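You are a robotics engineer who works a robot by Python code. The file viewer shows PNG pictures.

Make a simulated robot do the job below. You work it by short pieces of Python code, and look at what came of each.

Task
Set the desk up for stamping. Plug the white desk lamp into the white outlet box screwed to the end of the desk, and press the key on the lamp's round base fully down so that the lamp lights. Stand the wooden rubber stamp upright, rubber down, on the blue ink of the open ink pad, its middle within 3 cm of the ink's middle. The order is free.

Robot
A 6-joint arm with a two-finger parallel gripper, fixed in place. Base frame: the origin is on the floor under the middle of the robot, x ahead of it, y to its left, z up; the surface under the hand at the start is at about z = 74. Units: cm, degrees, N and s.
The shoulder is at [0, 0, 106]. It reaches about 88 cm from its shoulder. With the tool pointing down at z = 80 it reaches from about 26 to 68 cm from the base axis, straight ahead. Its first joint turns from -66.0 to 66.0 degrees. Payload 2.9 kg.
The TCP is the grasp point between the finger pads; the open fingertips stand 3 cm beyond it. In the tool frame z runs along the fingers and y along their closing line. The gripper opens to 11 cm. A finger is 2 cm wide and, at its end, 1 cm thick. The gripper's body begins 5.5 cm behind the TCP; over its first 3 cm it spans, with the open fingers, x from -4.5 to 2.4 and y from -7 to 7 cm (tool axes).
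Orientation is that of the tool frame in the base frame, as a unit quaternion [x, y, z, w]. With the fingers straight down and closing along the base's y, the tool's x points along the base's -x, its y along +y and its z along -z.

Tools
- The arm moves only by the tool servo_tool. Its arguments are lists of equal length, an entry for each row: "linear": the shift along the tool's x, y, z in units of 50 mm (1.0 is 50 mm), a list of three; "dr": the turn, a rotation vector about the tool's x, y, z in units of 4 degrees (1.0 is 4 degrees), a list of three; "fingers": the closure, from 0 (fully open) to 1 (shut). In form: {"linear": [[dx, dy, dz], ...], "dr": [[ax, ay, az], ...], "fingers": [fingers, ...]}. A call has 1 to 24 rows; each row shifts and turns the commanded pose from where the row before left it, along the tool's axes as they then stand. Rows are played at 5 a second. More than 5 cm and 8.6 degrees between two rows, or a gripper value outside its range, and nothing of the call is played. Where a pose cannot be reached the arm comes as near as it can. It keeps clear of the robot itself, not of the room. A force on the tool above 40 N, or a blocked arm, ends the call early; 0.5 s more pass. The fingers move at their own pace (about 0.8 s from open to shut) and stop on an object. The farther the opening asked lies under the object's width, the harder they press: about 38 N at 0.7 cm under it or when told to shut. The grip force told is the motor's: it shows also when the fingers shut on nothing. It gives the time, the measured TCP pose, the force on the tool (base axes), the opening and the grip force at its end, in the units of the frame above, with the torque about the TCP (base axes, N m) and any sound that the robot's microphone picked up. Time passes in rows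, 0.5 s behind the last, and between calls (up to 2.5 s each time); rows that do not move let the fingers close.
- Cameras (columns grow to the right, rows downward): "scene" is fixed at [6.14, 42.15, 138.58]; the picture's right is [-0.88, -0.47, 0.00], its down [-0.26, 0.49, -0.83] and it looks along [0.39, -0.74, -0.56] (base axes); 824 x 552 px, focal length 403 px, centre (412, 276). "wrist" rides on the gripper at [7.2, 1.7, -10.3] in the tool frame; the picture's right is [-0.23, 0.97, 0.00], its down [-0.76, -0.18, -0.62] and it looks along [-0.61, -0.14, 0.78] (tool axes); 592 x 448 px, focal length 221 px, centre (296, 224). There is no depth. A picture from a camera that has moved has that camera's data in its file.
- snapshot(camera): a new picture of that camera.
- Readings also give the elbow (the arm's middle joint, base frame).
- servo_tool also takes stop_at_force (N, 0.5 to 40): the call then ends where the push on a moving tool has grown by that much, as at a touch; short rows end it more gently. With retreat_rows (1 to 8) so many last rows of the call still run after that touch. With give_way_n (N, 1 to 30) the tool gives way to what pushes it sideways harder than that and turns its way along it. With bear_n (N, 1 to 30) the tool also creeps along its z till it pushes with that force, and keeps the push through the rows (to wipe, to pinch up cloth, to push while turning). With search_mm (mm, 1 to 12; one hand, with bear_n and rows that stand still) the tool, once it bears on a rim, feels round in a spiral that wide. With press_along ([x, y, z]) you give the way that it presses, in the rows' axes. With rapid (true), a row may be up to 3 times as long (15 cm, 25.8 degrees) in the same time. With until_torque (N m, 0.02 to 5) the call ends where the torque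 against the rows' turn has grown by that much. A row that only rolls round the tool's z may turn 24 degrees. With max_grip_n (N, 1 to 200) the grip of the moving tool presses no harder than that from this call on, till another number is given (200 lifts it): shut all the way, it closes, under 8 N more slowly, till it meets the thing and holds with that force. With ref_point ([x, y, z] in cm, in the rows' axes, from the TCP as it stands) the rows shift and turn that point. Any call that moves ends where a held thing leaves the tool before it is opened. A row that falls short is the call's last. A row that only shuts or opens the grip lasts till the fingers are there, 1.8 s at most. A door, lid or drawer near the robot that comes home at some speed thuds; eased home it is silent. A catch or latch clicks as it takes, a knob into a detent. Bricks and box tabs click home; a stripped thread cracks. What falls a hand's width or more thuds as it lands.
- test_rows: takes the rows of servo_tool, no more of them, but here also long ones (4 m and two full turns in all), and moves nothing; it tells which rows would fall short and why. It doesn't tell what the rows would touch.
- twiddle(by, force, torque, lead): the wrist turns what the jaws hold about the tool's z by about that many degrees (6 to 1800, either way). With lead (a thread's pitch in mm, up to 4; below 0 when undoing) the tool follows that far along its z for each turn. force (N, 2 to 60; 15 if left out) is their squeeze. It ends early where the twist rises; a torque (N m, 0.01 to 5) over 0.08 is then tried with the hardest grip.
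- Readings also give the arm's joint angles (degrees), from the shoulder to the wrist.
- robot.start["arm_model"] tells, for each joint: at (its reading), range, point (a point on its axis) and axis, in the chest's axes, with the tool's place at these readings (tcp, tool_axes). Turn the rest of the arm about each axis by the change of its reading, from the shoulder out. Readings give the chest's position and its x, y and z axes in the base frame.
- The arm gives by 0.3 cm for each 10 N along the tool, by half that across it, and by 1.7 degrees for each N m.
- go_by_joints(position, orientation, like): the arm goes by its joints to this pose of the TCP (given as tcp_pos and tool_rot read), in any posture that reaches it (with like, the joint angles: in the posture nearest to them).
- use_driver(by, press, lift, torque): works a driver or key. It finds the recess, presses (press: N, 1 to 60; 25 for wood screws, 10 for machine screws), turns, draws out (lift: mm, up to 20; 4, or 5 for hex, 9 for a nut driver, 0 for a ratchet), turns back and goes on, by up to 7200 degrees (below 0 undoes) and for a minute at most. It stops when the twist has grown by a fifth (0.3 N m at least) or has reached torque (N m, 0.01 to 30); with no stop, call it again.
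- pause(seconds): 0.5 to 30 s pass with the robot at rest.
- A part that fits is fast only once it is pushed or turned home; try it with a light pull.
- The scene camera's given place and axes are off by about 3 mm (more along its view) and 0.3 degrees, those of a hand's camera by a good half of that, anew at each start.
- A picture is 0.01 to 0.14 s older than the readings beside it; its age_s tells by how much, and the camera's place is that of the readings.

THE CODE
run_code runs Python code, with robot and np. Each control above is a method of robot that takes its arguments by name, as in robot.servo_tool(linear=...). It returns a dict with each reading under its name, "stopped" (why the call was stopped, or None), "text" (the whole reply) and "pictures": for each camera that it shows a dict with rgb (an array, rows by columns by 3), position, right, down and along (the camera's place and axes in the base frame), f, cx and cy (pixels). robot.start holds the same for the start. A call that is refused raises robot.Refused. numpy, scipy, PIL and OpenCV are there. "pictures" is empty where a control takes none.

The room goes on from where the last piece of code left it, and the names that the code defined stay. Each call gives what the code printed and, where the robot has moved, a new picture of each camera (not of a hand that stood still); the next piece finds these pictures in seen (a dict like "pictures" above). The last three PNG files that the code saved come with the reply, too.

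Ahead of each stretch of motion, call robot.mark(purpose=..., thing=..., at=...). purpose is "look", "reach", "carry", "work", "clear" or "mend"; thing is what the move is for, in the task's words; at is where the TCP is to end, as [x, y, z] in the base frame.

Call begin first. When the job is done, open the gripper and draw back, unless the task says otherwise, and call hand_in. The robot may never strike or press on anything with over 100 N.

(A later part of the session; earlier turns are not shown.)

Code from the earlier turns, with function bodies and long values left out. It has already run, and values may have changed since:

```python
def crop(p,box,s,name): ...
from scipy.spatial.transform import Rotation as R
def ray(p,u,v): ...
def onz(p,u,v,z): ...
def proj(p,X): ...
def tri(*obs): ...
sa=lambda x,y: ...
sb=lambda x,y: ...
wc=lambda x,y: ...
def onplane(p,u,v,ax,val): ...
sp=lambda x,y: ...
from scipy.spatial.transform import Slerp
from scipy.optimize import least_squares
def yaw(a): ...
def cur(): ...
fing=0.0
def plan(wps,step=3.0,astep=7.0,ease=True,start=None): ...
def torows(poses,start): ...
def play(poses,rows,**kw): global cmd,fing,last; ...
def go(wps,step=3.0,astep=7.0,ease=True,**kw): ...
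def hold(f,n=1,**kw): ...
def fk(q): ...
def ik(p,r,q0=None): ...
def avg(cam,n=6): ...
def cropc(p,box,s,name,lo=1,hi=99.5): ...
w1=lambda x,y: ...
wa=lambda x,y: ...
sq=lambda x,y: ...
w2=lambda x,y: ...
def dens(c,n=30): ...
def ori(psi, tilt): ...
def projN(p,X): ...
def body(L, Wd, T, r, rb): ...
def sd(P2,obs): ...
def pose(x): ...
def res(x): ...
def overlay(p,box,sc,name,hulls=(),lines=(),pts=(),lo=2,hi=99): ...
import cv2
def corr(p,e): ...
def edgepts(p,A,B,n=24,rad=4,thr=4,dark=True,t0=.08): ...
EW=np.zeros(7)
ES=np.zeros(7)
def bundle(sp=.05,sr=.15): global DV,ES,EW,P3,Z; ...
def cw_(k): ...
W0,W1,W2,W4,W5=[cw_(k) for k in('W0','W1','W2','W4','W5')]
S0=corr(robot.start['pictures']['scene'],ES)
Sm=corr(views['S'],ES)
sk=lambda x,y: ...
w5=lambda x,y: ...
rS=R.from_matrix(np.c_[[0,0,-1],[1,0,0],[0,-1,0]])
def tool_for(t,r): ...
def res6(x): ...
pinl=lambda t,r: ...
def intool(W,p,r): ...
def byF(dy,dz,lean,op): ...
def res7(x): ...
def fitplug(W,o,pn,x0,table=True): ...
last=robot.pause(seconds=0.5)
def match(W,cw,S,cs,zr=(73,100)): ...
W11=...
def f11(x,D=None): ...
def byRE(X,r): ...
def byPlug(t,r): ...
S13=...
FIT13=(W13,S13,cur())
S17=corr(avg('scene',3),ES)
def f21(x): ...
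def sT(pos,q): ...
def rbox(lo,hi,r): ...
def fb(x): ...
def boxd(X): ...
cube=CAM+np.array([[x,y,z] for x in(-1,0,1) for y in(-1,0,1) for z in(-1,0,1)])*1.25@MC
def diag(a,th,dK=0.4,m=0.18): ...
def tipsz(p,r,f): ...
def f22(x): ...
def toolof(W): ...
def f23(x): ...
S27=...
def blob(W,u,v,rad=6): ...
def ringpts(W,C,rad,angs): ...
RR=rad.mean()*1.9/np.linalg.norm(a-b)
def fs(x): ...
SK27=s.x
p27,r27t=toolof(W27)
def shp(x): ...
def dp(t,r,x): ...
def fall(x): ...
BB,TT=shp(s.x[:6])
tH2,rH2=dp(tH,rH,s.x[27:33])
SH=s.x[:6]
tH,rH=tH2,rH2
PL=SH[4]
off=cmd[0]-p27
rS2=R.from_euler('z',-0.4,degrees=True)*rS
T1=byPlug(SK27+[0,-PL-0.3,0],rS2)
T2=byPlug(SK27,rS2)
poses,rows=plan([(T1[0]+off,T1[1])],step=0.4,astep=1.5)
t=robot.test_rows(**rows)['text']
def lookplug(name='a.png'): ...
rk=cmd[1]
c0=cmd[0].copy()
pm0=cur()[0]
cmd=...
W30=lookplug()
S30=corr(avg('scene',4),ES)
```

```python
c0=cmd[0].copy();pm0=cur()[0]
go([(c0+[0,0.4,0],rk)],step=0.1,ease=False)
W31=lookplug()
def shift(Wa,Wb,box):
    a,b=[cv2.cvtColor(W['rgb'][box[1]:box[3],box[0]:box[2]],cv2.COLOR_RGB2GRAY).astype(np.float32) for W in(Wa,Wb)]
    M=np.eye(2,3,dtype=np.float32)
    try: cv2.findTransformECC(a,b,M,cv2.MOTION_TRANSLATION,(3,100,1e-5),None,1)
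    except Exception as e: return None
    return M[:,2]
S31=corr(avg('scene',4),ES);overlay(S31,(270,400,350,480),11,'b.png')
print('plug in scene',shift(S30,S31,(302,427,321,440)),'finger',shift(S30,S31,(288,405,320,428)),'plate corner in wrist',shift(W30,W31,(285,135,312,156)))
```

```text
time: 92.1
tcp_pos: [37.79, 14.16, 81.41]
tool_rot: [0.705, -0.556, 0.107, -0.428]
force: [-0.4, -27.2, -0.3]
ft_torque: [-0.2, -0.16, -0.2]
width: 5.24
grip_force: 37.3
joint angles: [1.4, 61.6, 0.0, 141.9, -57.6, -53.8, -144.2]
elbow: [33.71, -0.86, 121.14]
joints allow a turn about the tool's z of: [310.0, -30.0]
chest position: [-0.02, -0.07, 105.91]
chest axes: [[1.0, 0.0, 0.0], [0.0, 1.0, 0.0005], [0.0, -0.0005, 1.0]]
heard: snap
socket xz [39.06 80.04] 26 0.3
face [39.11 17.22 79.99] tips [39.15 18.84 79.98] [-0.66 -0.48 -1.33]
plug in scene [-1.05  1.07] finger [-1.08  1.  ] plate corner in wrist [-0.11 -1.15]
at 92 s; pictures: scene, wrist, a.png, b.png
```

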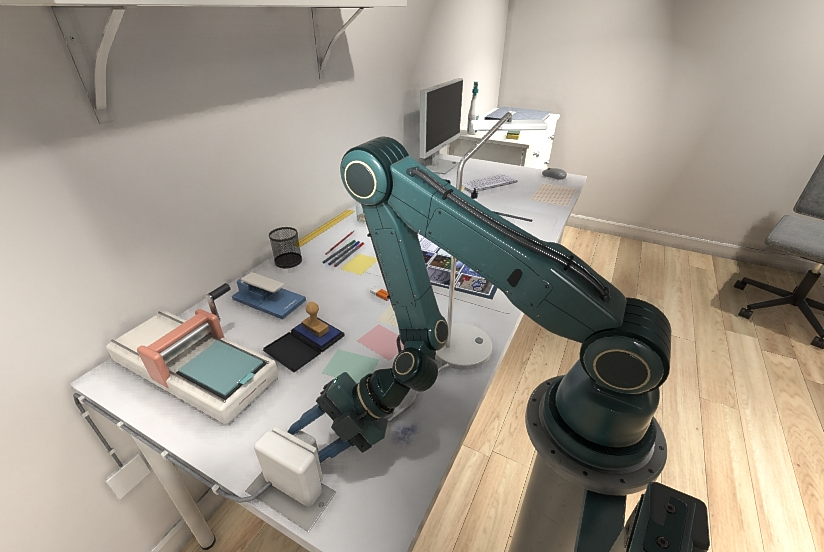

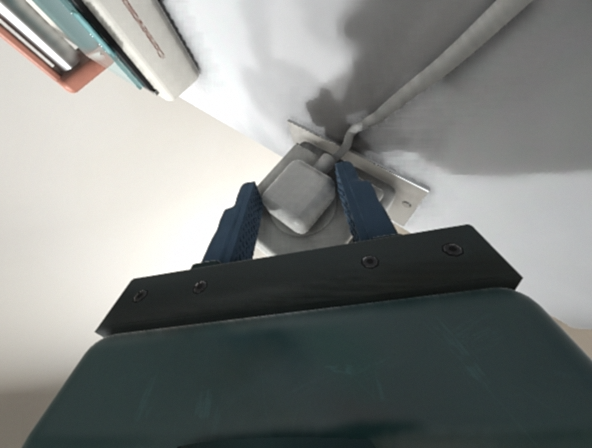

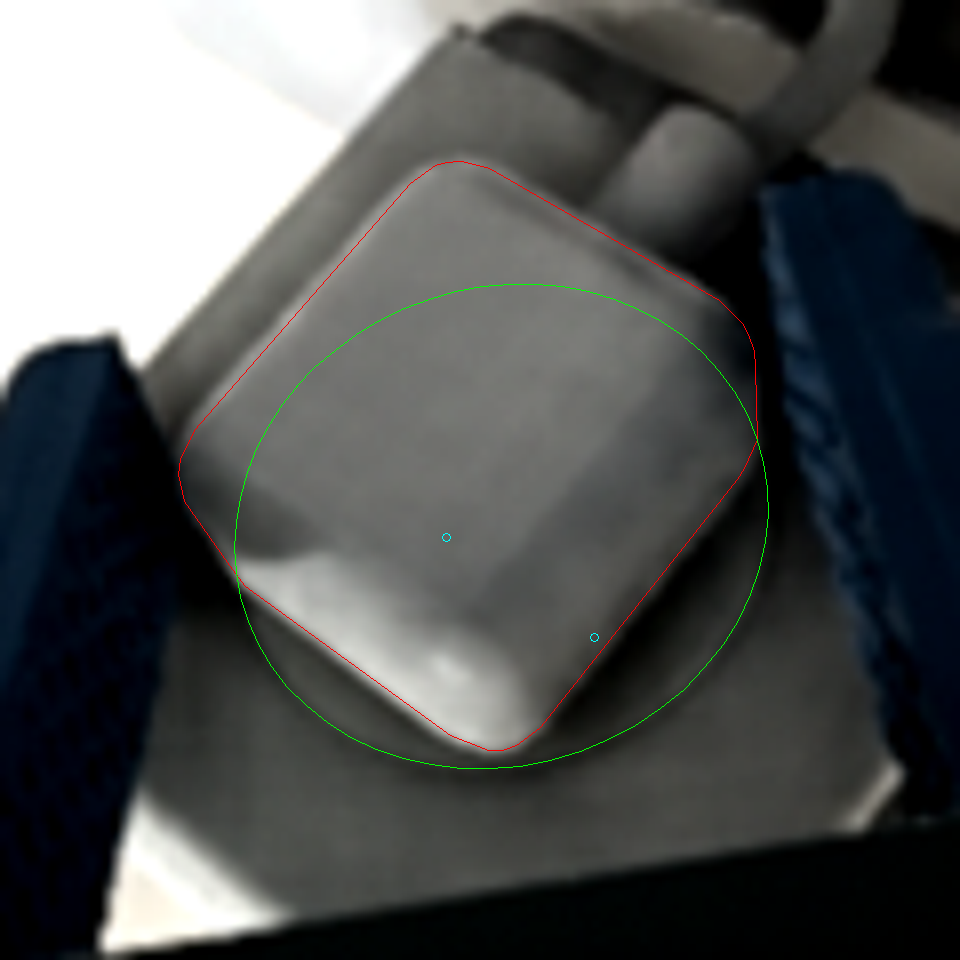

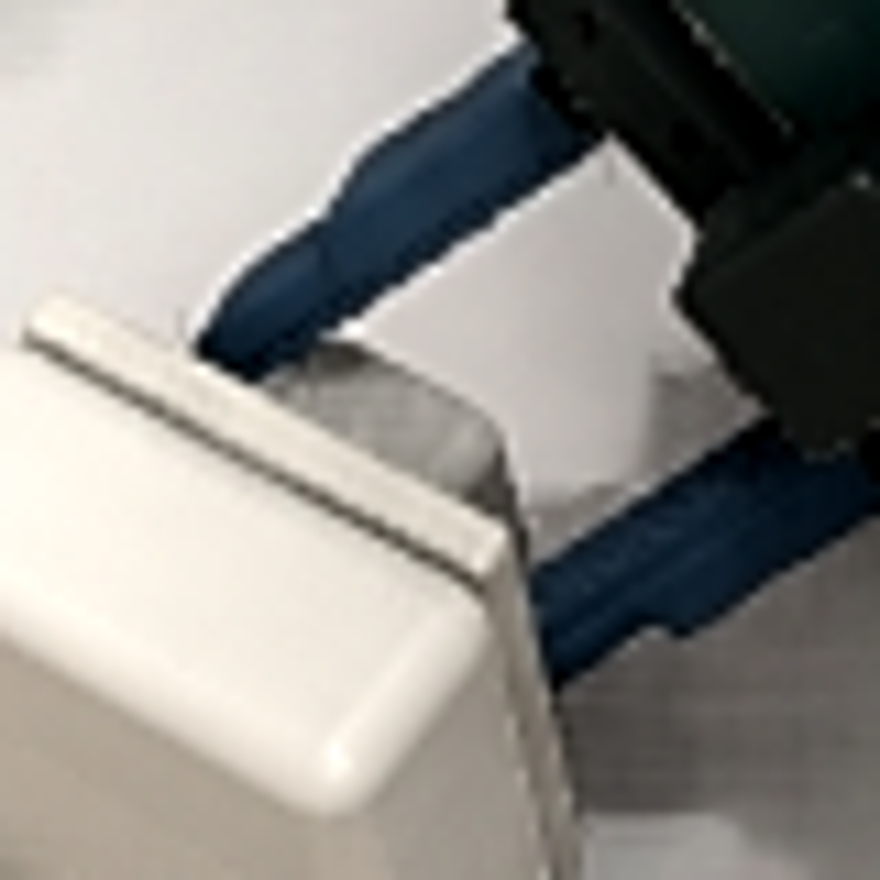

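```python
def backy(d):
    poses,rows=plan([(cmd[0]+[0,-d,0],rk)],step=0.25,ease=False);poses=poses+[poses[-1]]*2
    return play(poses,torows(poses,cmd))
backy(1.0)
fy=last['mean force'][1]
if fy<2.5: backy(min(0.35,(4-fy)/35))
W32=lookplug();S32=corr(avg('scene',4),ES);print('plug in scene',shift(S31,S32,(302,427,321,440)))
```

```text
time: 93.4
tcp_pos: [37.71, 14.09, 81.27]
tool_rot: [0.704, -0.554, 0.1, -0.433]
force: [0.4, 1.6, 4.5]
mean force: [1.12, 2.77, 4.43]
ft_torque: [0.03, -0.16, -0.2]
width: 5.24
grip_force: 37.8
joint angles: [2.6, 62.4, 0.0, 141.6, -59.6, -52.3, -146.4]
elbow: [34.03, -1.39, 120.37]
joints allow a turn about the tool's z of: [320.0, -20.0]
chest position: [-0.02, -0.03, 105.91]
chest axes: [[1.0, 0.0, 0.0], [0.0, 1.0, 0.0], [0.0, 0.0, 1.0]]
socket xz [39.04 79.98] 26 0.41
face [39.1  17.22 79.91] tips [39.12 18.83 79.93] [ 0.36 -0.37 -0.75]
plug in scene [ 0.07 -0.05]
at 93 s; pictures: scene, wrist, a.png
```

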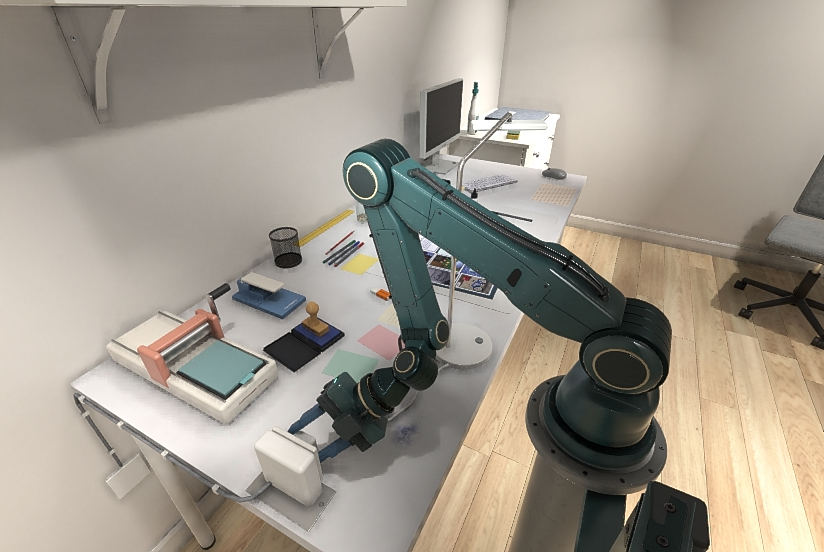

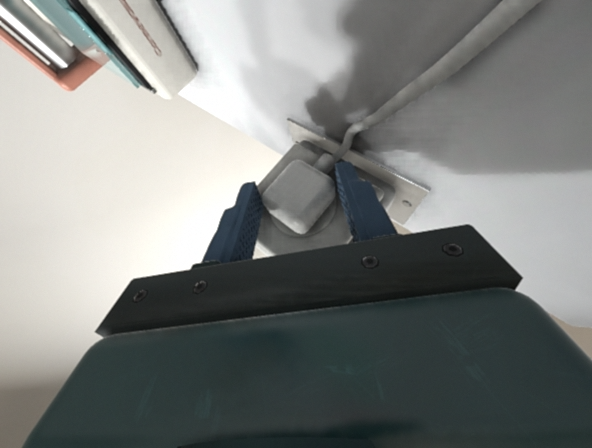

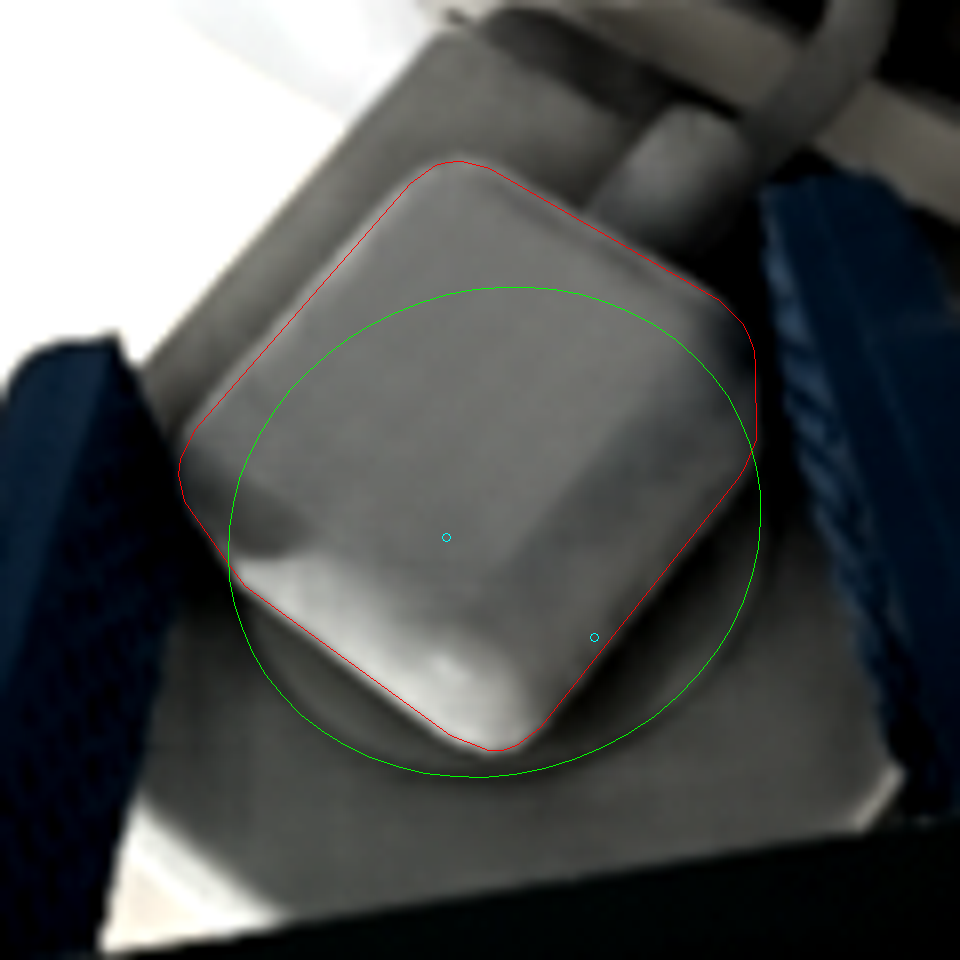

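```python
o,d1=ray(W0,5,45);_,d2=ray(W0,480,22);n=np.cross(d1,d2)
def onarm(u_,v_):
    a,d=ray(S0,u_,v_);return a+d*((o-a)@n)/(d@n)
ptop,aend=onarm(340+430/3.5,60+352/3.5),onarm(340+593/3.5,60+190/3.5);print(ptop,aend)
pb=tri((W11,130+385/4,20+217/4),(W5,410/5,570/5),sa(912,228));print('pole',pb)
for z in(117,118.5,120,121): print(z,onz(S0,474,125,z),onz(S0,510,125,z),onz(S0,546,126,z),onz(W0,175,220,z),onz(W0,0,125,z))
overlay(W11,(180,0,240,50),16,'a.png');overlay(S32,(425,315,500,375),13,'b.png');overlay(S17,(450,95,560,175),9,'c.png')
print('lamp shift',shift(Sm,S32,(465,325,497,365)))
```

```text
[ 29.42 -20.56 117.35] [ 26.66 -35.78 122.12]
pole (array([ 29.32, -19.68,  76.02]), [0.06, 0.07, 0.13])
117 [ 36.89 -45.83 117.  ] [ 29.9  -49.62 117.  ] [ 22.7  -52.51 117.  ] [ 34.22 -35.48 117.  ] [ 28.16 -39.75 117.  ]
118.5 [ 34.74 -39.71 118.5 ] [ 28.24 -43.24 118.5 ] [ 21.54 -45.93 118.5 ] [ 33.33 -34.22 118.5 ] [ 28.22 -37.82 118.5 ]
120 [ 32.59 -33.6  120.  ] [ 26.57 -36.86 120.  ] [ 20.37 -39.35 120.  ] [ 32.45 -32.95 120.  ] [ 28.28 -35.88 120.  ]
121 [ 31.15 -29.52 121.  ] [ 25.46 -32.61 121.  ] [ 19.59 -34.96 121.  ] [ 31.86 -32.1  121.  ] [ 28.31 -34.6  121.  ]
lamp shift [-0.06 -0.04]
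at 93 s; pictures: a.png, b.png, c.png
```

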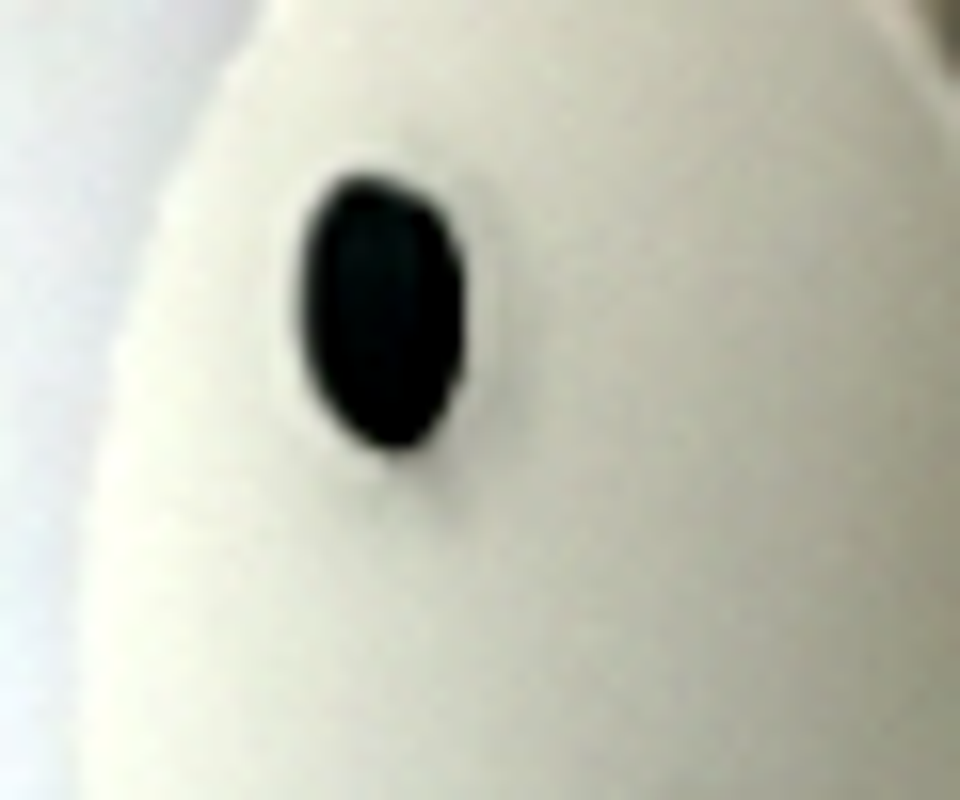

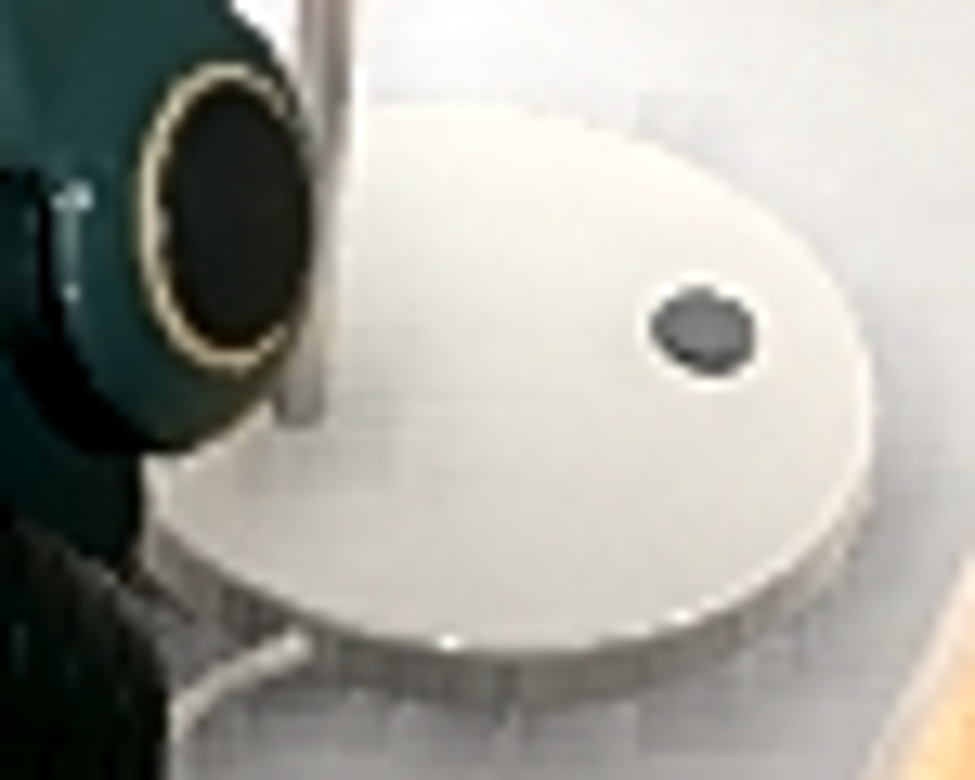

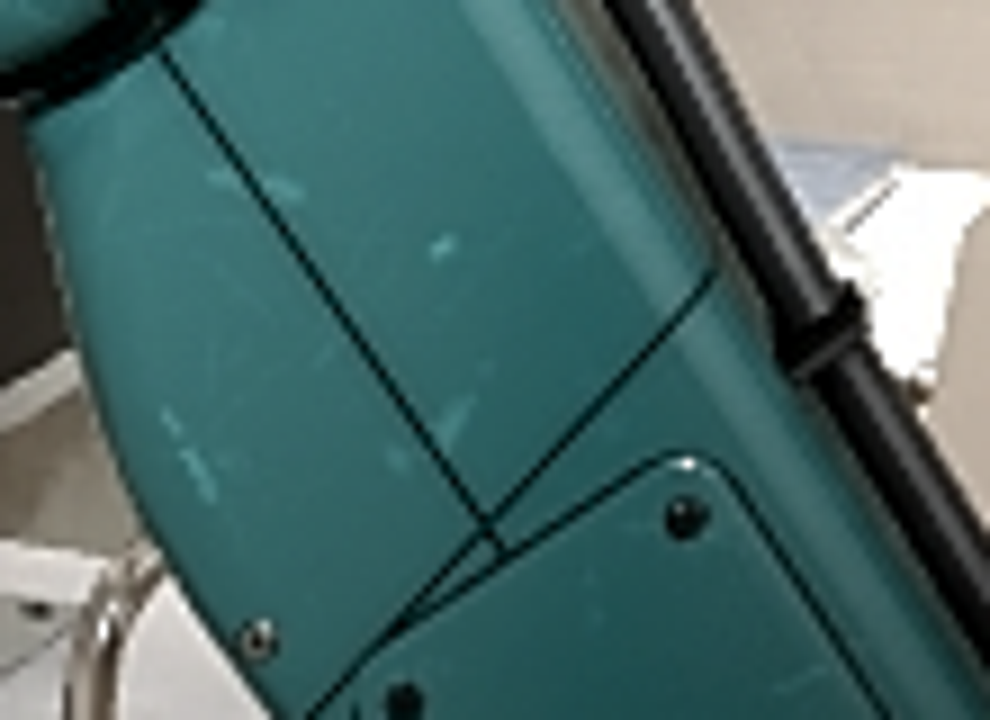

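```python
KEY=np.array([23.84,-24.58,76.35])
lamp=np.r_[np.linspace([29.35,-19.65,76],[29.45,-19.8,117],40),np.linspace(ptop,aend,20),np.linspace([32.6,-32,120],[20,-37.5,120],15)]
gc=np.array([[x,y,z] for x in np.linspace(-4.5,2.4,4) for y in np.linspace(-5.6,5.6,7) for z in(-5.5,-8.5,-12)]+[[-6.5,y,z] for y in(-2,2) for z in(-8,-12)]+[[x,y,z] for x in(-1,1) for y in(-1.5,1.5) for z in(-3,0,3)])
def clr(p,r,q):
    J=fk(q)[2];dm=lambda X:round(float(np.linalg.norm(X[:,None]-lamp,axis=2).min()),1)
    return dict(fore=dm(np.linspace(J[3],J[4],15)),wrist=dm(np.r_[np.linspace(J[4],J[5],3),np.linspace(J[5],J[6],3)]),grip=dm(p+r.apply(gc)),cam=dm(p+r.apply(cube)),camz=round(float((p+r.apply(cube))[:,2].min()),1),camr=round(float(np.linalg.norm((p+r.apply(np.r_[cube,gc]))[:,:2],axis=1).min()),1))
def keypose(az,rad,tan,ya):
    r=R.from_euler('z',az,degrees=True)*R.from_euler('y',-rad,degrees=True)*R.from_euler('x',tan,degrees=True)*yaw(ya)
    return r
for rad in(15,20,24):
  for tan in(-15,0,15):
    for ya in(45,90):
        r=keypose(-45.9,rad,tan,ya);cs_=np.array([[x,y,3.05] for x in(-1,.9) for y in(-.8,.8)]);c=cs_[r.apply(cs_)[:,2].argmin()]
        p=KEY-r.apply(c);q,e=ik(p,r,[45,45,0,140,0,-20,-ya]);q2,e2=ik(p+[0,0,2.0],r,q)
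        print(rad,tan,ya,c[:2],q.round(0),round(e,2),q2[3].round(0),round(e2,2),clr(p,r,q))
```

```text
15 -15 45 [0.9 0.8] [ 31.  46.   0. 136.  19. -12. -25.] 0.0 137.0 0.0 {'fore': 5.4, 'wrist': 4.5, 'grip': 0.3, 'cam': 10.7, 'camz': 87.3, 'camr': 22.5}
15 -15 90 [-1.   0.8] [ 32.  46.   0. 137.  19. -13. -72.] 0.0 138.0 0.0 {'fore': 5.7, 'wrist': 5.6, 'grip': 0.5, 'cam': 11.8, 'camz': 89.8, 'camr': 25.6}
15 0 45 [0.9 0.8] [ 46.  44.   0. 138.   0. -17. -45.] 0.0 139.0 0.0 {'fore': 8.9, 'wrist': 8.1, 'grip': 1.3, 'cam': 13.1, 'camz': 86.9, 'camr': 23.1}
15 0 90 [0.9 0.8] [ 44.  44.   0. 139.   1. -18. -88.] 0.0 139.0 0.0 {'fore': 8.4, 'wrist': 7.6, 'grip': 0.5, 'cam': 13.6, 'camz': 88.0, 'camr': 25.7}
15 15 45 [0.9 0.8] [ 61.  46.   0. 136. -19. -12. -64.] 0.0 137.0 0.0 {'fore': 13.3, 'wrist': 12.1, 'grip': 3.7, 'cam': 15.8, 'camz': 85.4, 'camr': 24.4}
15 15 90 [0.9 0.8] [  60.   46.    0.  137.  -19.  -13. -108.] 0.0 138.0 0.0 {'fore': 13.6, 'wrist': 11.4, 'grip': 3.2, 'cam': 16.9, 'camz': 85.8, 'camr': 25.5}
20 -15 45 [0.9 0.8] [ 29.  47.   0. 139.  21. -20. -20.] 0.0 140.0 0.0 {'fore': 7.0, 'wrist': 5.6, 'grip': 0.8, 'cam': 11.6, 'camz': 86.4, 'camr': 21.5}
20 -15 90 [-1.   0.8] [ 31.  47.   0. 141.  21. -22. -67.] 0.0 142.0 0.0 {'fore': 7.1, 'wrist': 6.6, 'grip': 0.8, 'cam': 12.3, 'camz': 89.2, 'camr': 24.5}
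20 0 45 [0.9 0.8] [ 46.  45.   0. 141.   0. -26. -45.] 0.0 142.0 0.0 {'fore': 9.8, 'wrist': 8.8, 'grip': 1.4, 'cam': 13.9, 'camz': 86.0, 'camr': 22.1}
20 0 90 [-1.   0.8] [ 48.  45.   0. 142.  -1. -27. -92.] 0.0 143.0 0.0 {'fore': 10.6, 'wrist': 9.9, 'grip': 2.4, 'cam': 15.8, 'camz': 87.4, 'camr': 24.6}
20 15 45 [0.9 0.8] [ 62.  47.   0. 139. -21. -20. -69.] 0.0 140.0 0.0 {'fore': 13.6, 'wrist': 12.5, 'grip': 4.3, 'cam': 16.4, 'camz': 84.7, 'camr': 23.5}
20 15 90 [0.9 0.8] [  61.   47.    0.  141.  -21.  -22. -113.] 0.0 142.0 0.0 {'fore': 13.8, 'wrist': 12.0, 'grip': 3.7, 'cam': 17.1, 'camz': 85.3, 'camr': 24.3}
24 -15 45 [0.9 0.8] [ 27.  49.   0. 142.  24. -26. -16.] 0.0 143.0 0.0 {'fore': 7.6, 'wrist': 6.5, 'grip': 0.7, 'cam': 12.3, 'camz': 85.6, 'camr': 20.7}
24 -15 90 [-1.   0.8] [ 29.  49.   0. 143.  24. -28. -62.] 0.0 144.0 0.0 {'fore': 7.4, 'wrist': 7.4, 'grip': 0.4, 'cam': 12.8, 'camz': 88.7, 'camr': 23.6}
24 0 45 [0.9 0.8] [ 46.  46.   0. 144.   0. -34. -45.] 0.0 145.0 0.0 {'fore': 10.0, 'wrist': 9.5, 'grip': 1.6, 'cam': 14.5, 'camz': 85.2, 'camr': 21.4}
24 0 90 [0.9 0.8] [ 43.  46.   0. 144.   1. -35. -87.] 0.0 145.0 0.0 {'fore': 9.4, 'wrist': 9.1, 'grip': 2.1, 'cam': 14.3, 'camz': 87.0, 'camr': 23.7}
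24 15 45 [0.9 0.8] [ 64.  49.   0. 142. -24. -27. -74.] 0.0 143.0 0.0 {'fore': 13.6, 'wrist': 13.0, 'grip': 4.6, 'cam': 16.8, 'camz': 84.0, 'camr': 22.9}
24 15 90 [0.9 0.8] [  62.   49.    0.  143.  -24.  -28. -118.] 0.0 144.0 0.0 {'fore': 13.7, 'wrist': 12.5, 'grip': 4.3, 'cam': 17.3, 'camz': 84.9, 'camr': 23.4}
at 93 s; pictures: none, as the robot has not moved
```

```python
overlay(S27,(290,330,440,460),6,'a.png',[p27+r27t.apply(gc[:84]),p27+r27t.apply(gc[:88]),p27+r27t.apply(cube)])
pp,rr=FIT13[2];overlay(S13,(290,300,440,440),6,'b.png',[pp+rr.apply(gc[:84]),pp+rr.apply(gc[:88])])
RK=keypose(-45.9,22,14,90);CK=np.array([0.85,0.75,3.05]);PK=KEY-RK.apply(CK);print(PK,ik(PK,RK,[60,45,0,140,-20,-20,-110]))
pol=lambda az,r,z:np.array([r*np.cos(np.radians(az)),r*np.sin(np.radians(az)),z])
tz=rk.apply([0,0,1]);fo=1-6.5/11
wpsA=[(cmd[0]-1.2*tz+[0.3,-2.8,0.0],rk,fo),(np.array([35.0,6.5,84.0]),Slerp([0,1],R.concatenate([rk,keypose(-5,0,0,100)]))(0.45),fo),(pol(-6,28.5,84.0),keypose(-6,2,0,100),1.0)]
wpsB=[(pol(-20,25.3,83),keypose(-20,-2,0,93),1.0),(pol(-34,24.6,82.2),keypose(-34,-3,0,90),1.0),(pol(-48,25.6,82),keypose(-48,1,6,90),1.0),(pol(-51,30,81.6),keypose(-50,14,11,90),1.0),(PK+[0,0,1.6],RK,1.0)]
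f_=fing;fing=fo;poses,rows=plan(wpsA+wpsB,step=1.6,astep=5);fing=f_;q=None;print(len(poses))
plugB=SK27+rS.apply(np.array([[x,y,z] for x in np.linspace(-2,2,9) for y in np.linspace(-1.75,1.75,8) for z in np.linspace(0,2.4,6)]))
for p,r,f in poses:
    o=(1-f)*5.5;FP=p+r.apply([[x,s_*o,z] for x in(-1,0,1) for s_ in(-1,1) for z in np.linspace(-2,3.1,10)])
    q,e=ik(p,r,q);print(p.round(1),q[[0,3,4,5,6]].round(0),round(e,2),list(clr(p,r,q).values()),np.linalg.norm(FP[:,None]-plugB,axis=2).min().round(1))
```

```text
[ 23.56 -24.17  79.57] (array([  60.74,   47.53,    0.  ,  142.08,  -21.3 ,  -25.82, -114.19]), 8.25539275200104e-11)
35
[37.7 13.5 81.4] [   4.  142.  -58.  -51. -146.] 0.0 [17.7, 18.2, 25.0, 19.1, 82.4, 27.2] 0.6
[37.5 12.2 81.7] [   7.  143.  -59.  -49. -149.] 0.0 [16.1, 17.0, 23.8, 17.8, 82.6, 26.6] 0.6
[37.3 10.9 82. ] [  10.  144.  -60.  -46. -152.] 0.0 [14.3, 15.7, 22.4, 16.4, 82.9, 25.9] 1.7
[37.   9.8 82.4] [   9.  144.  -50.  -44. -141.] 0.0 [14.9, 15.8, 21.7, 15.6, 84.2, 25.6] 2.7
[36.6  9.  82.9] [   8.  144.  -40.  -40. -129.] 0.0 [16.1, 16.5, 21.2, 14.9, 85.6, 25.5] 3.5
[36.1  8.2 83.5] [   6.  144.  -31.  -35. -119.] 0.0 [17.2, 17.3, 20.9, 14.4, 87.0, 25.5] 4.4
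[35.6  7.4 83.8] [   4.  144.  -25.  -29. -112.] 0.0 [18.0, 18.0, 20.6, 13.9, 88.3, 25.4] 5.2
[35.   6.5 84. ] [   3.  143.  -20.  -24. -107.] 0.0 [18.5, 18.5, 20.2, 13.3, 89.3, 25.3] 6.2
[34.3  5.4 84. ] [   3.  143.  -16.  -20. -105.] 0.0 [18.5, 18.5, 19.5, 12.5, 90.0, 25.0] 7.4
[33.5  4.2 84. ] [   3.  143.  -14.  -16. -103.] 0.0 [18.4, 18.4, 18.8, 11.6, 90.6, 24.5] 8.7
[32.7  2.9 84. ] [   3.  143.  -11.  -12. -102.] 0.0 [18.2, 18.2, 18.1, 10.7, 91.2, 24.1] 10.4
[31.7  1.6 84. ] [   4.  143.   -8.   -9. -101.] 0.0 [18.0, 18.0, 17.2, 9.7, 91.8, 23.6] 12.2
[30.7  0.2 84. ] [   5.  143.   -6.   -5. -101.] 0.0 [17.7, 17.7, 16.4, 8.8, 92.3, 23.1] 14.2
[29.7 -1.1 84. ] [   5.  143.   -4.   -2. -100.] 0.0 [17.4, 17.4, 15.6, 7.9, 92.9, 22.6] 16.2
[28.8 -2.4 84. ] [   6.  143.   -1.    1. -100.] 0.0 [17.2, 17.2, 14.8, 7.2, 93.4, 22.2] 18.2
[27.8 -3.7 84. ] [  7. 143.  -0.   2. -99.] 0.0 [16.4, 16.2, 13.7, 6.6, 93.5, 21.8] 19.9
[26.8 -4.9 83.8] [ 10. 144.  -0.   2. -97.] 0.0 [15.3, 15.1, 12.3, 6.5, 93.4, 21.3] 21.4
[25.8 -6.1 83.6] [ 13. 145.  -0.   2. -96.] 0.0 [14.2, 14.1, 10.7, 7.1, 93.2, 20.8] 22.9
[24.9 -7.2 83.3] [ 16. 145.  -0.   2. -94.] 0.0 [13.1, 13.1, 8.9, 8.0, 92.9, 20.3] 24.4
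[23.9 -8.5 83. ] [ 19. 146.  -0.   1. -93.] 0.0 [12.1, 12.1, 7.3, 8.7, 92.7, 19.9] 25.9
[23.  -9.7 82.8] [ 23. 146.  -0.   1. -92.] 0.0 [11.2, 11.2, 5.8, 9.4, 92.4, 19.6] 27.4
[ 22.2 -11.   82.6] [ 26. 146.  -0.   0. -91.] 0.0 [10.4, 10.4, 4.8, 10.2, 92.2, 19.4] 29.0
[ 21.3 -12.3  82.4] [ 30. 146.  -0.   0. -91.] 0.0 [9.8, 9.8, 4.5, 11.3, 92.0, 19.3] 30.5
[ 20.5 -13.6  82.2] [ 34. 146.  -0.   0. -90.] 0.0 [9.5, 9.5, 4.6, 12.4, 91.9, 19.3] 32.0
[ 19.5 -14.9  82.1] [ 39. 147.  -1.  -1. -92.] 0.0 [10.1, 10.1, 4.8, 14.0, 91.6, 19.2] 33.6
[ 18.5 -16.2  82.1] [ 44. 147.  -3.  -3. -94.] 0.2 [11.3, 11.3, 4.8, 15.8, 91.3, 19.1] 35.2
[ 17.6 -17.5  82.1] [ 49. 147.  -4.  -3. -96.] 0.24 [12.8, 12.5, 5.1, 17.5, 91.0, 19.2] 36.7
[ 17.1 -18.9  82. ] [ 54. 147.  -6.  -4. -97.] 0.0 [14.3, 13.4, 5.7, 18.8, 90.7, 19.7] 38.1
[ 17.4 -20.5  81.9] [  58.  147.   -8.   -8. -100.] 0.0 [15.4, 14.2, 6.2, 19.6, 90.1, 20.2] 39.3
[ 18.  -22.2  81.8] [  61.  146.  -11.  -12. -104.] 0.0 [16.3, 14.6, 6.7, 20.1, 89.4, 21.0] 40.5
[ 18.8 -23.3  81.6] [  63.  146.  -14.  -16. -107.] 0.0 [16.4, 14.8, 7.0, 20.2, 88.6, 21.6] 41.2
[ 19.9 -23.7  81.5] [  63.  145.  -17.  -19. -110.] 0.0 [16.0, 14.4, 6.4, 19.6, 88.0, 22.0] 41.2
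[ 21.4 -24.   81.3] [  63.  144.  -19.  -21. -112.] 0.0 [15.5, 13.5, 5.4, 18.7, 87.5, 22.8] 40.9
[ 22.8 -24.1  81.2] [  61.  143.  -20.  -23. -113.] 0.0 [15.1, 12.6, 4.4, 17.7, 87.1, 23.5] 40.5
[ 23.6 -24.2  81.2] [  61.  143.  -21.  -23. -113.] 0.0 [14.9, 12.0, 3.8, 17.1, 86.8, 23.8] 40.3
at 93 s; pictures: a.png, b.png
```

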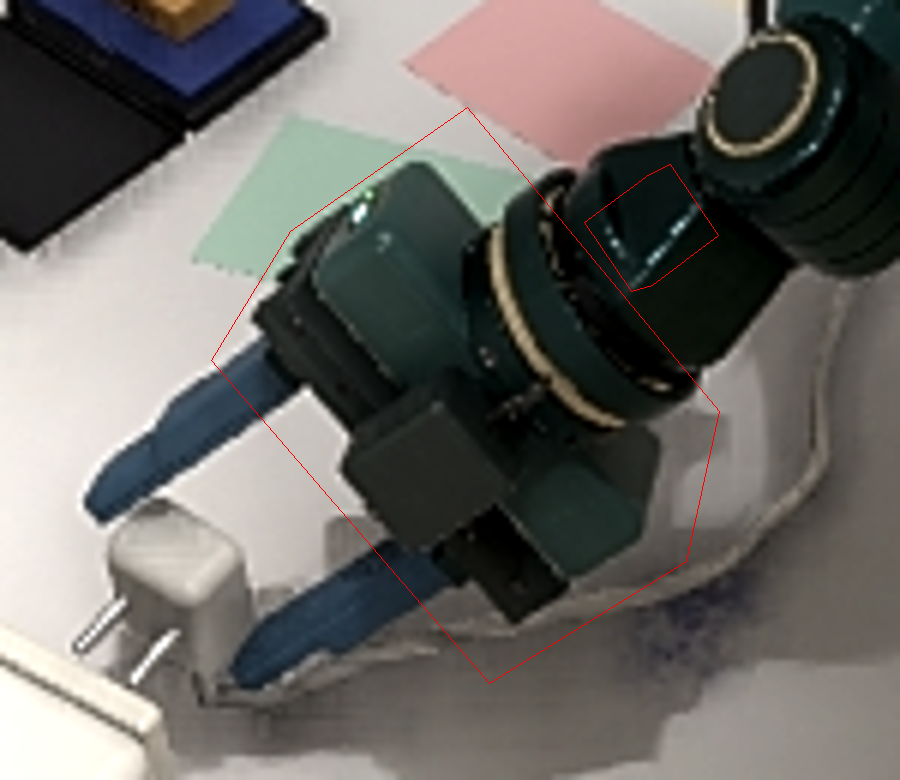

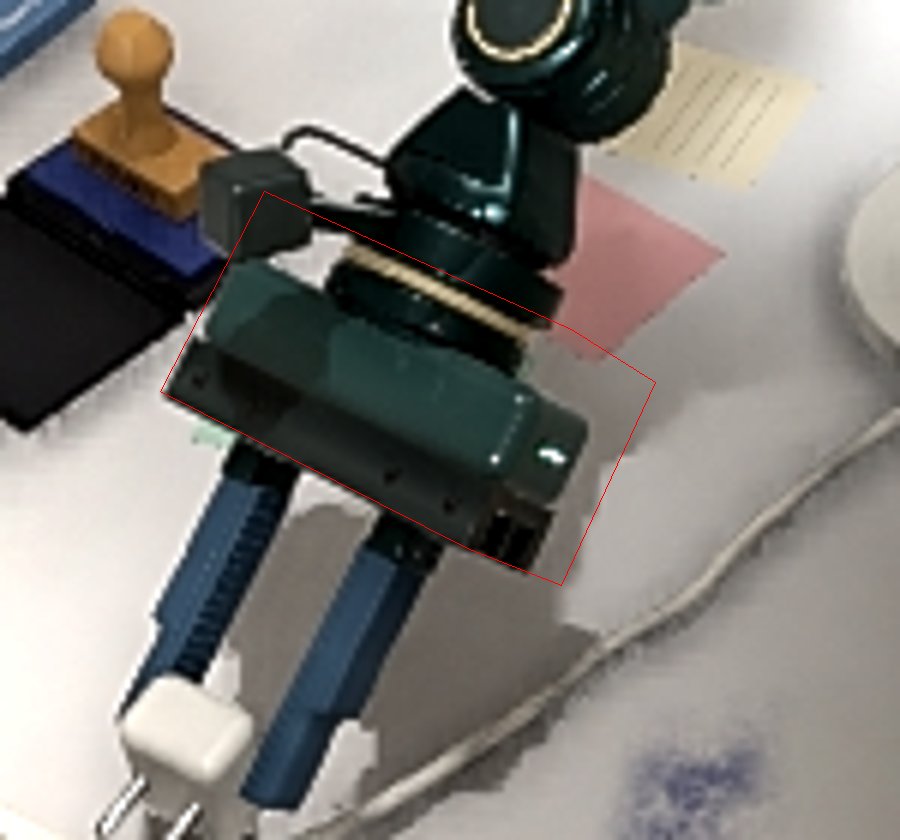

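```python
robot.mark(purpose='clear',thing="white desk lamp's plug",at=wpsA[-1][0].round(1).tolist())
hold(fo,1)
poses,rows=plan(wpsA,step=1.7,astep=6)
t=robot.test_rows(**rows)['text'];print(t,len(poses))
if 'every row' in t:
    play(poses,rows)
    S33=corr(avg('scene',4),ES);overlay(S33,(250,330,480,510),4.5,'a.png');overlay(S33,(270,400,350,480),11,'b.png',[SK27+rS.apply(BB)])
    print('plug shift',shift(S32,S33,(304,429,321,441)))
```

```text
time: 94.6
tcp_pos: [37.7, 14.1, 81.28]
tool_rot: [0.705, -0.552, 0.103, -0.433]
force: [-0.4, 0.6, 0.0]
mean force: [0.25, 0.16, 0.34]
ft_torque: [-0.01, -0.01, 0.03]
width: 6.54
grip_force: 0.0
joint angles: [2.5, 62.4, 0.0, 141.6, -59.6, -52.5, -146.5]
elbow: [34.03, -1.39, 120.37]
joints allow a turn about the tool's z of: [320.0, -20.0]
chest position: [-0.02, -0.03, 105.91]
chest axes: [[1.0, 0.0, 0.0], [0.0, 1.0, 0.0], [0.0, 0.0, 1.0]]
every row is in reach 15
time: 98.1
tcp_pos: [28.21, -3.16, 83.79]
tool_rot: [0.731, -0.683, 0.013, -0.013]
force: [-0.5, 0.0, -0.2]
ft_torque: [-0.01, 0.01, 0.0]
width: 0.0
grip_force: 29.4
joint angles: [6.6, 33.7, 0.0, 142.8, -0.4, 1.5, -100.4]
elbow: [22.76, -2.74, 134.76]
joints allow a turn about the tool's z of: [270.0, -70.0]
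chest position: [-0.02, -0.03, 105.91]
chest axes: [[1.0, 0.0, 0.0], [0.0, 1.0, 0.0], [0.0, 0.0, 1.0]]
plug shift None
at 98 s; pictures: scene, wrist, a.png, b.png
```

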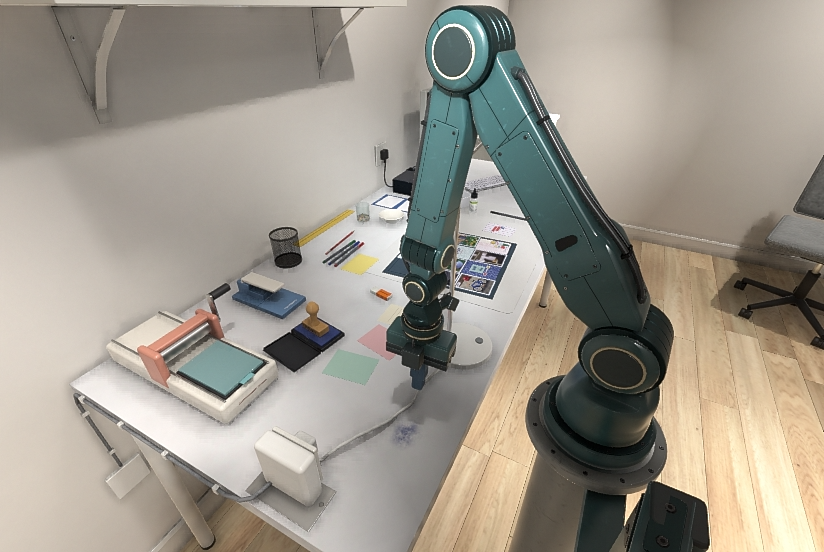

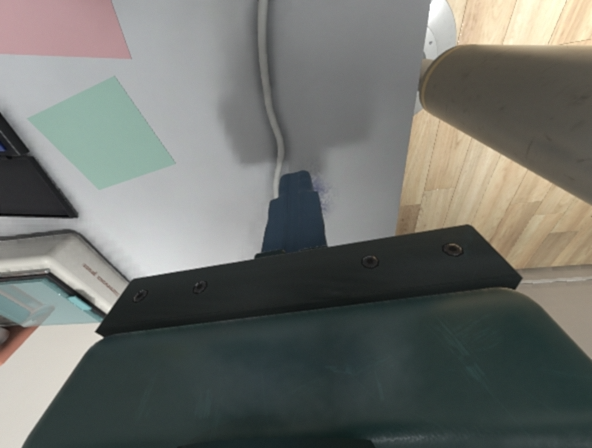

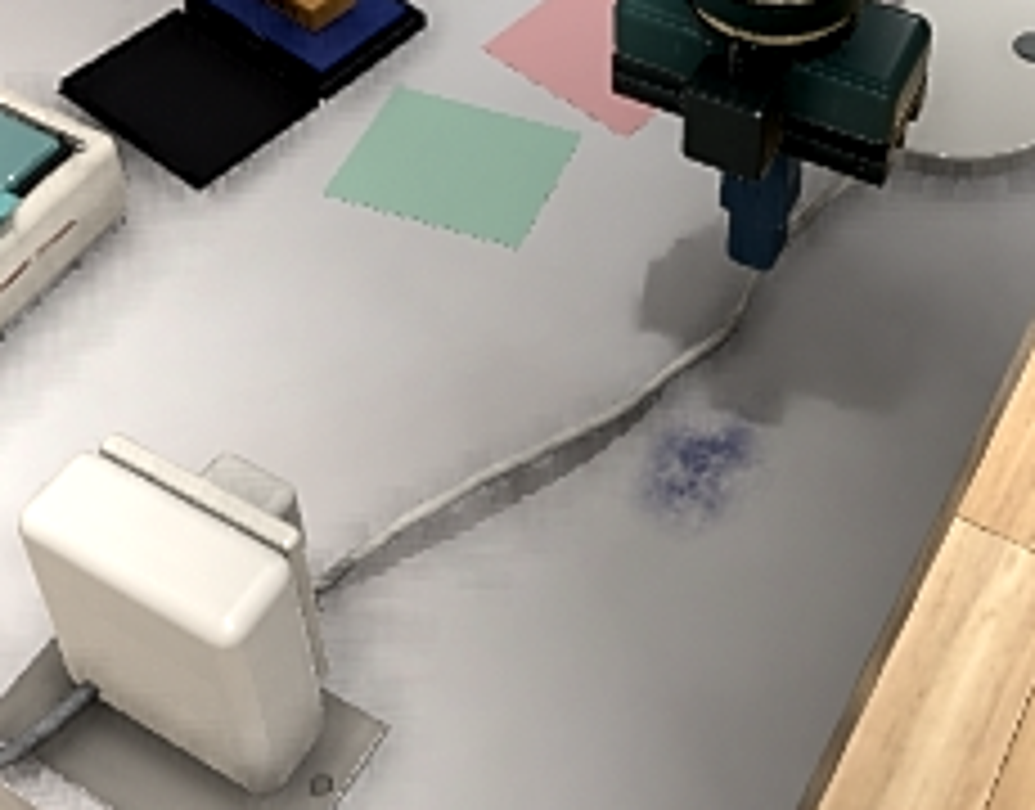

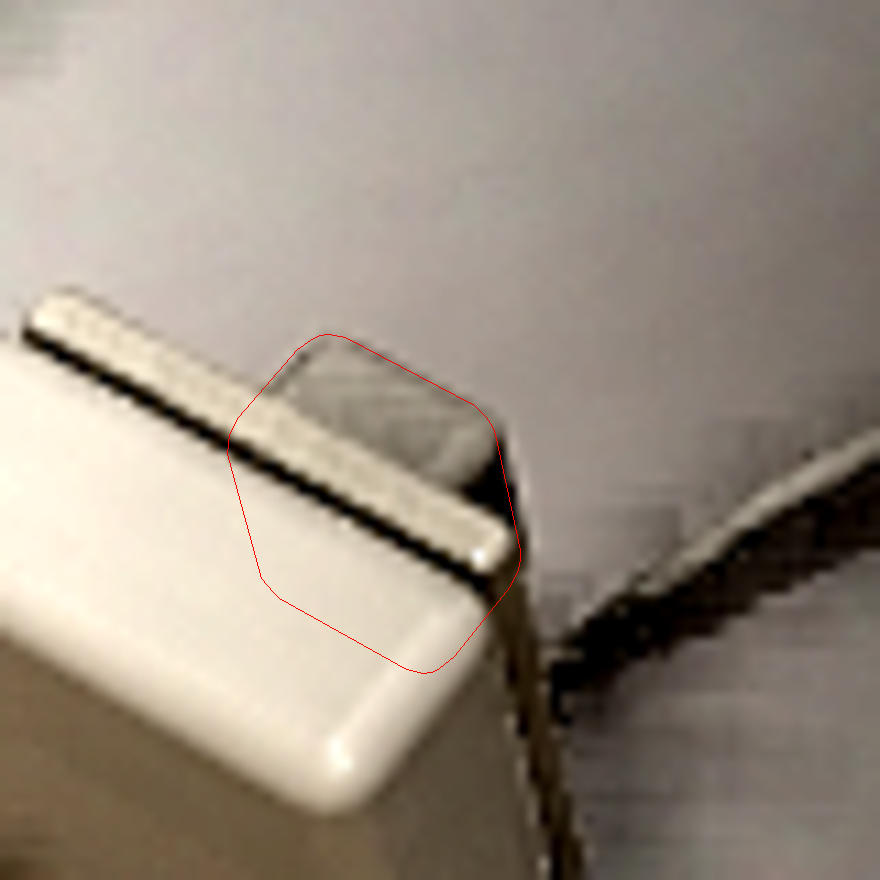

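```python
RK=keypose(-45.9,22,13,90);PK=KEY-RK.apply(CK)
wpsB=[(pol(-20,25.4,83),keypose(-20,-2,0,93),1.0),(pol(-34,24.7,82.2),keypose(-34,-3.5,0,90),1.0),(pol(-47,25.9,82),keypose(-47,-0.5,5,90),1.0),(pol(-49.5,30,81.6),keypose(-49,12,10,90),1.0),(PK+[0,0,1.5],RK,1.0)]
poses,rows=plan(wpsB,step=1.5,astep=4.5)
print(min(clr(p,r,ik(p,r)[0])['grip'] for p,r,f in poses))
t=robot.test_rows(**rows)['text'];print(t,len(poses))
robot.mark(purpose='reach',thing="key on the lamp's round base",at=PK.round(1).tolist())
if 'every row' in t:
    play(poses,rows)
    W34=corr(avg('wrist',4),EW);p,r=toolof(W34);overlay(W34,(220,100,380,240),6,'a.png',[],[KEY+.9*np.c_[np.cos(np.linspace(0,6.3,40)),np.sin(np.linspace(0,6.3,40)),np.zeros(40)]],[KEY,p+r.apply(CK)])
    S34=corr(avg('scene',4),ES);overlay(S34,(420,270,560,390),7,'b.png',[],[],[KEY,p+r.apply(CK)]);print(p+r.apply(CK))
```

```text
3.7
every row is in reach 21
time: 102.8
tcp_pos: [23.34, -24.1, 80.98]
tool_rot: [-0.386, 0.896, -0.133, 0.175]
force: [-0.1, -0.1, 0.3]
ft_torque: [0.0, -0.01, -0.01]
width: 0.0
grip_force: 29.2
joint angles: [60.1, 44.7, 0.0, 143.1, -19.8, -24.7, -112.4]
elbow: [13.84, -24.28, 129.94]
joints allow a turn about the tool's z of: [280.0, -60.0]
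chest position: [-0.02, -0.03, 105.91]
chest axes: [[1.0, 0.0, 0.0], [0.0, 1.0, 0.0], [0.0, 0.0, 1.0]]
[ 23.74 -24.43  77.69]
at 103 s; pictures: scene, wrist, a.png, b.png
```

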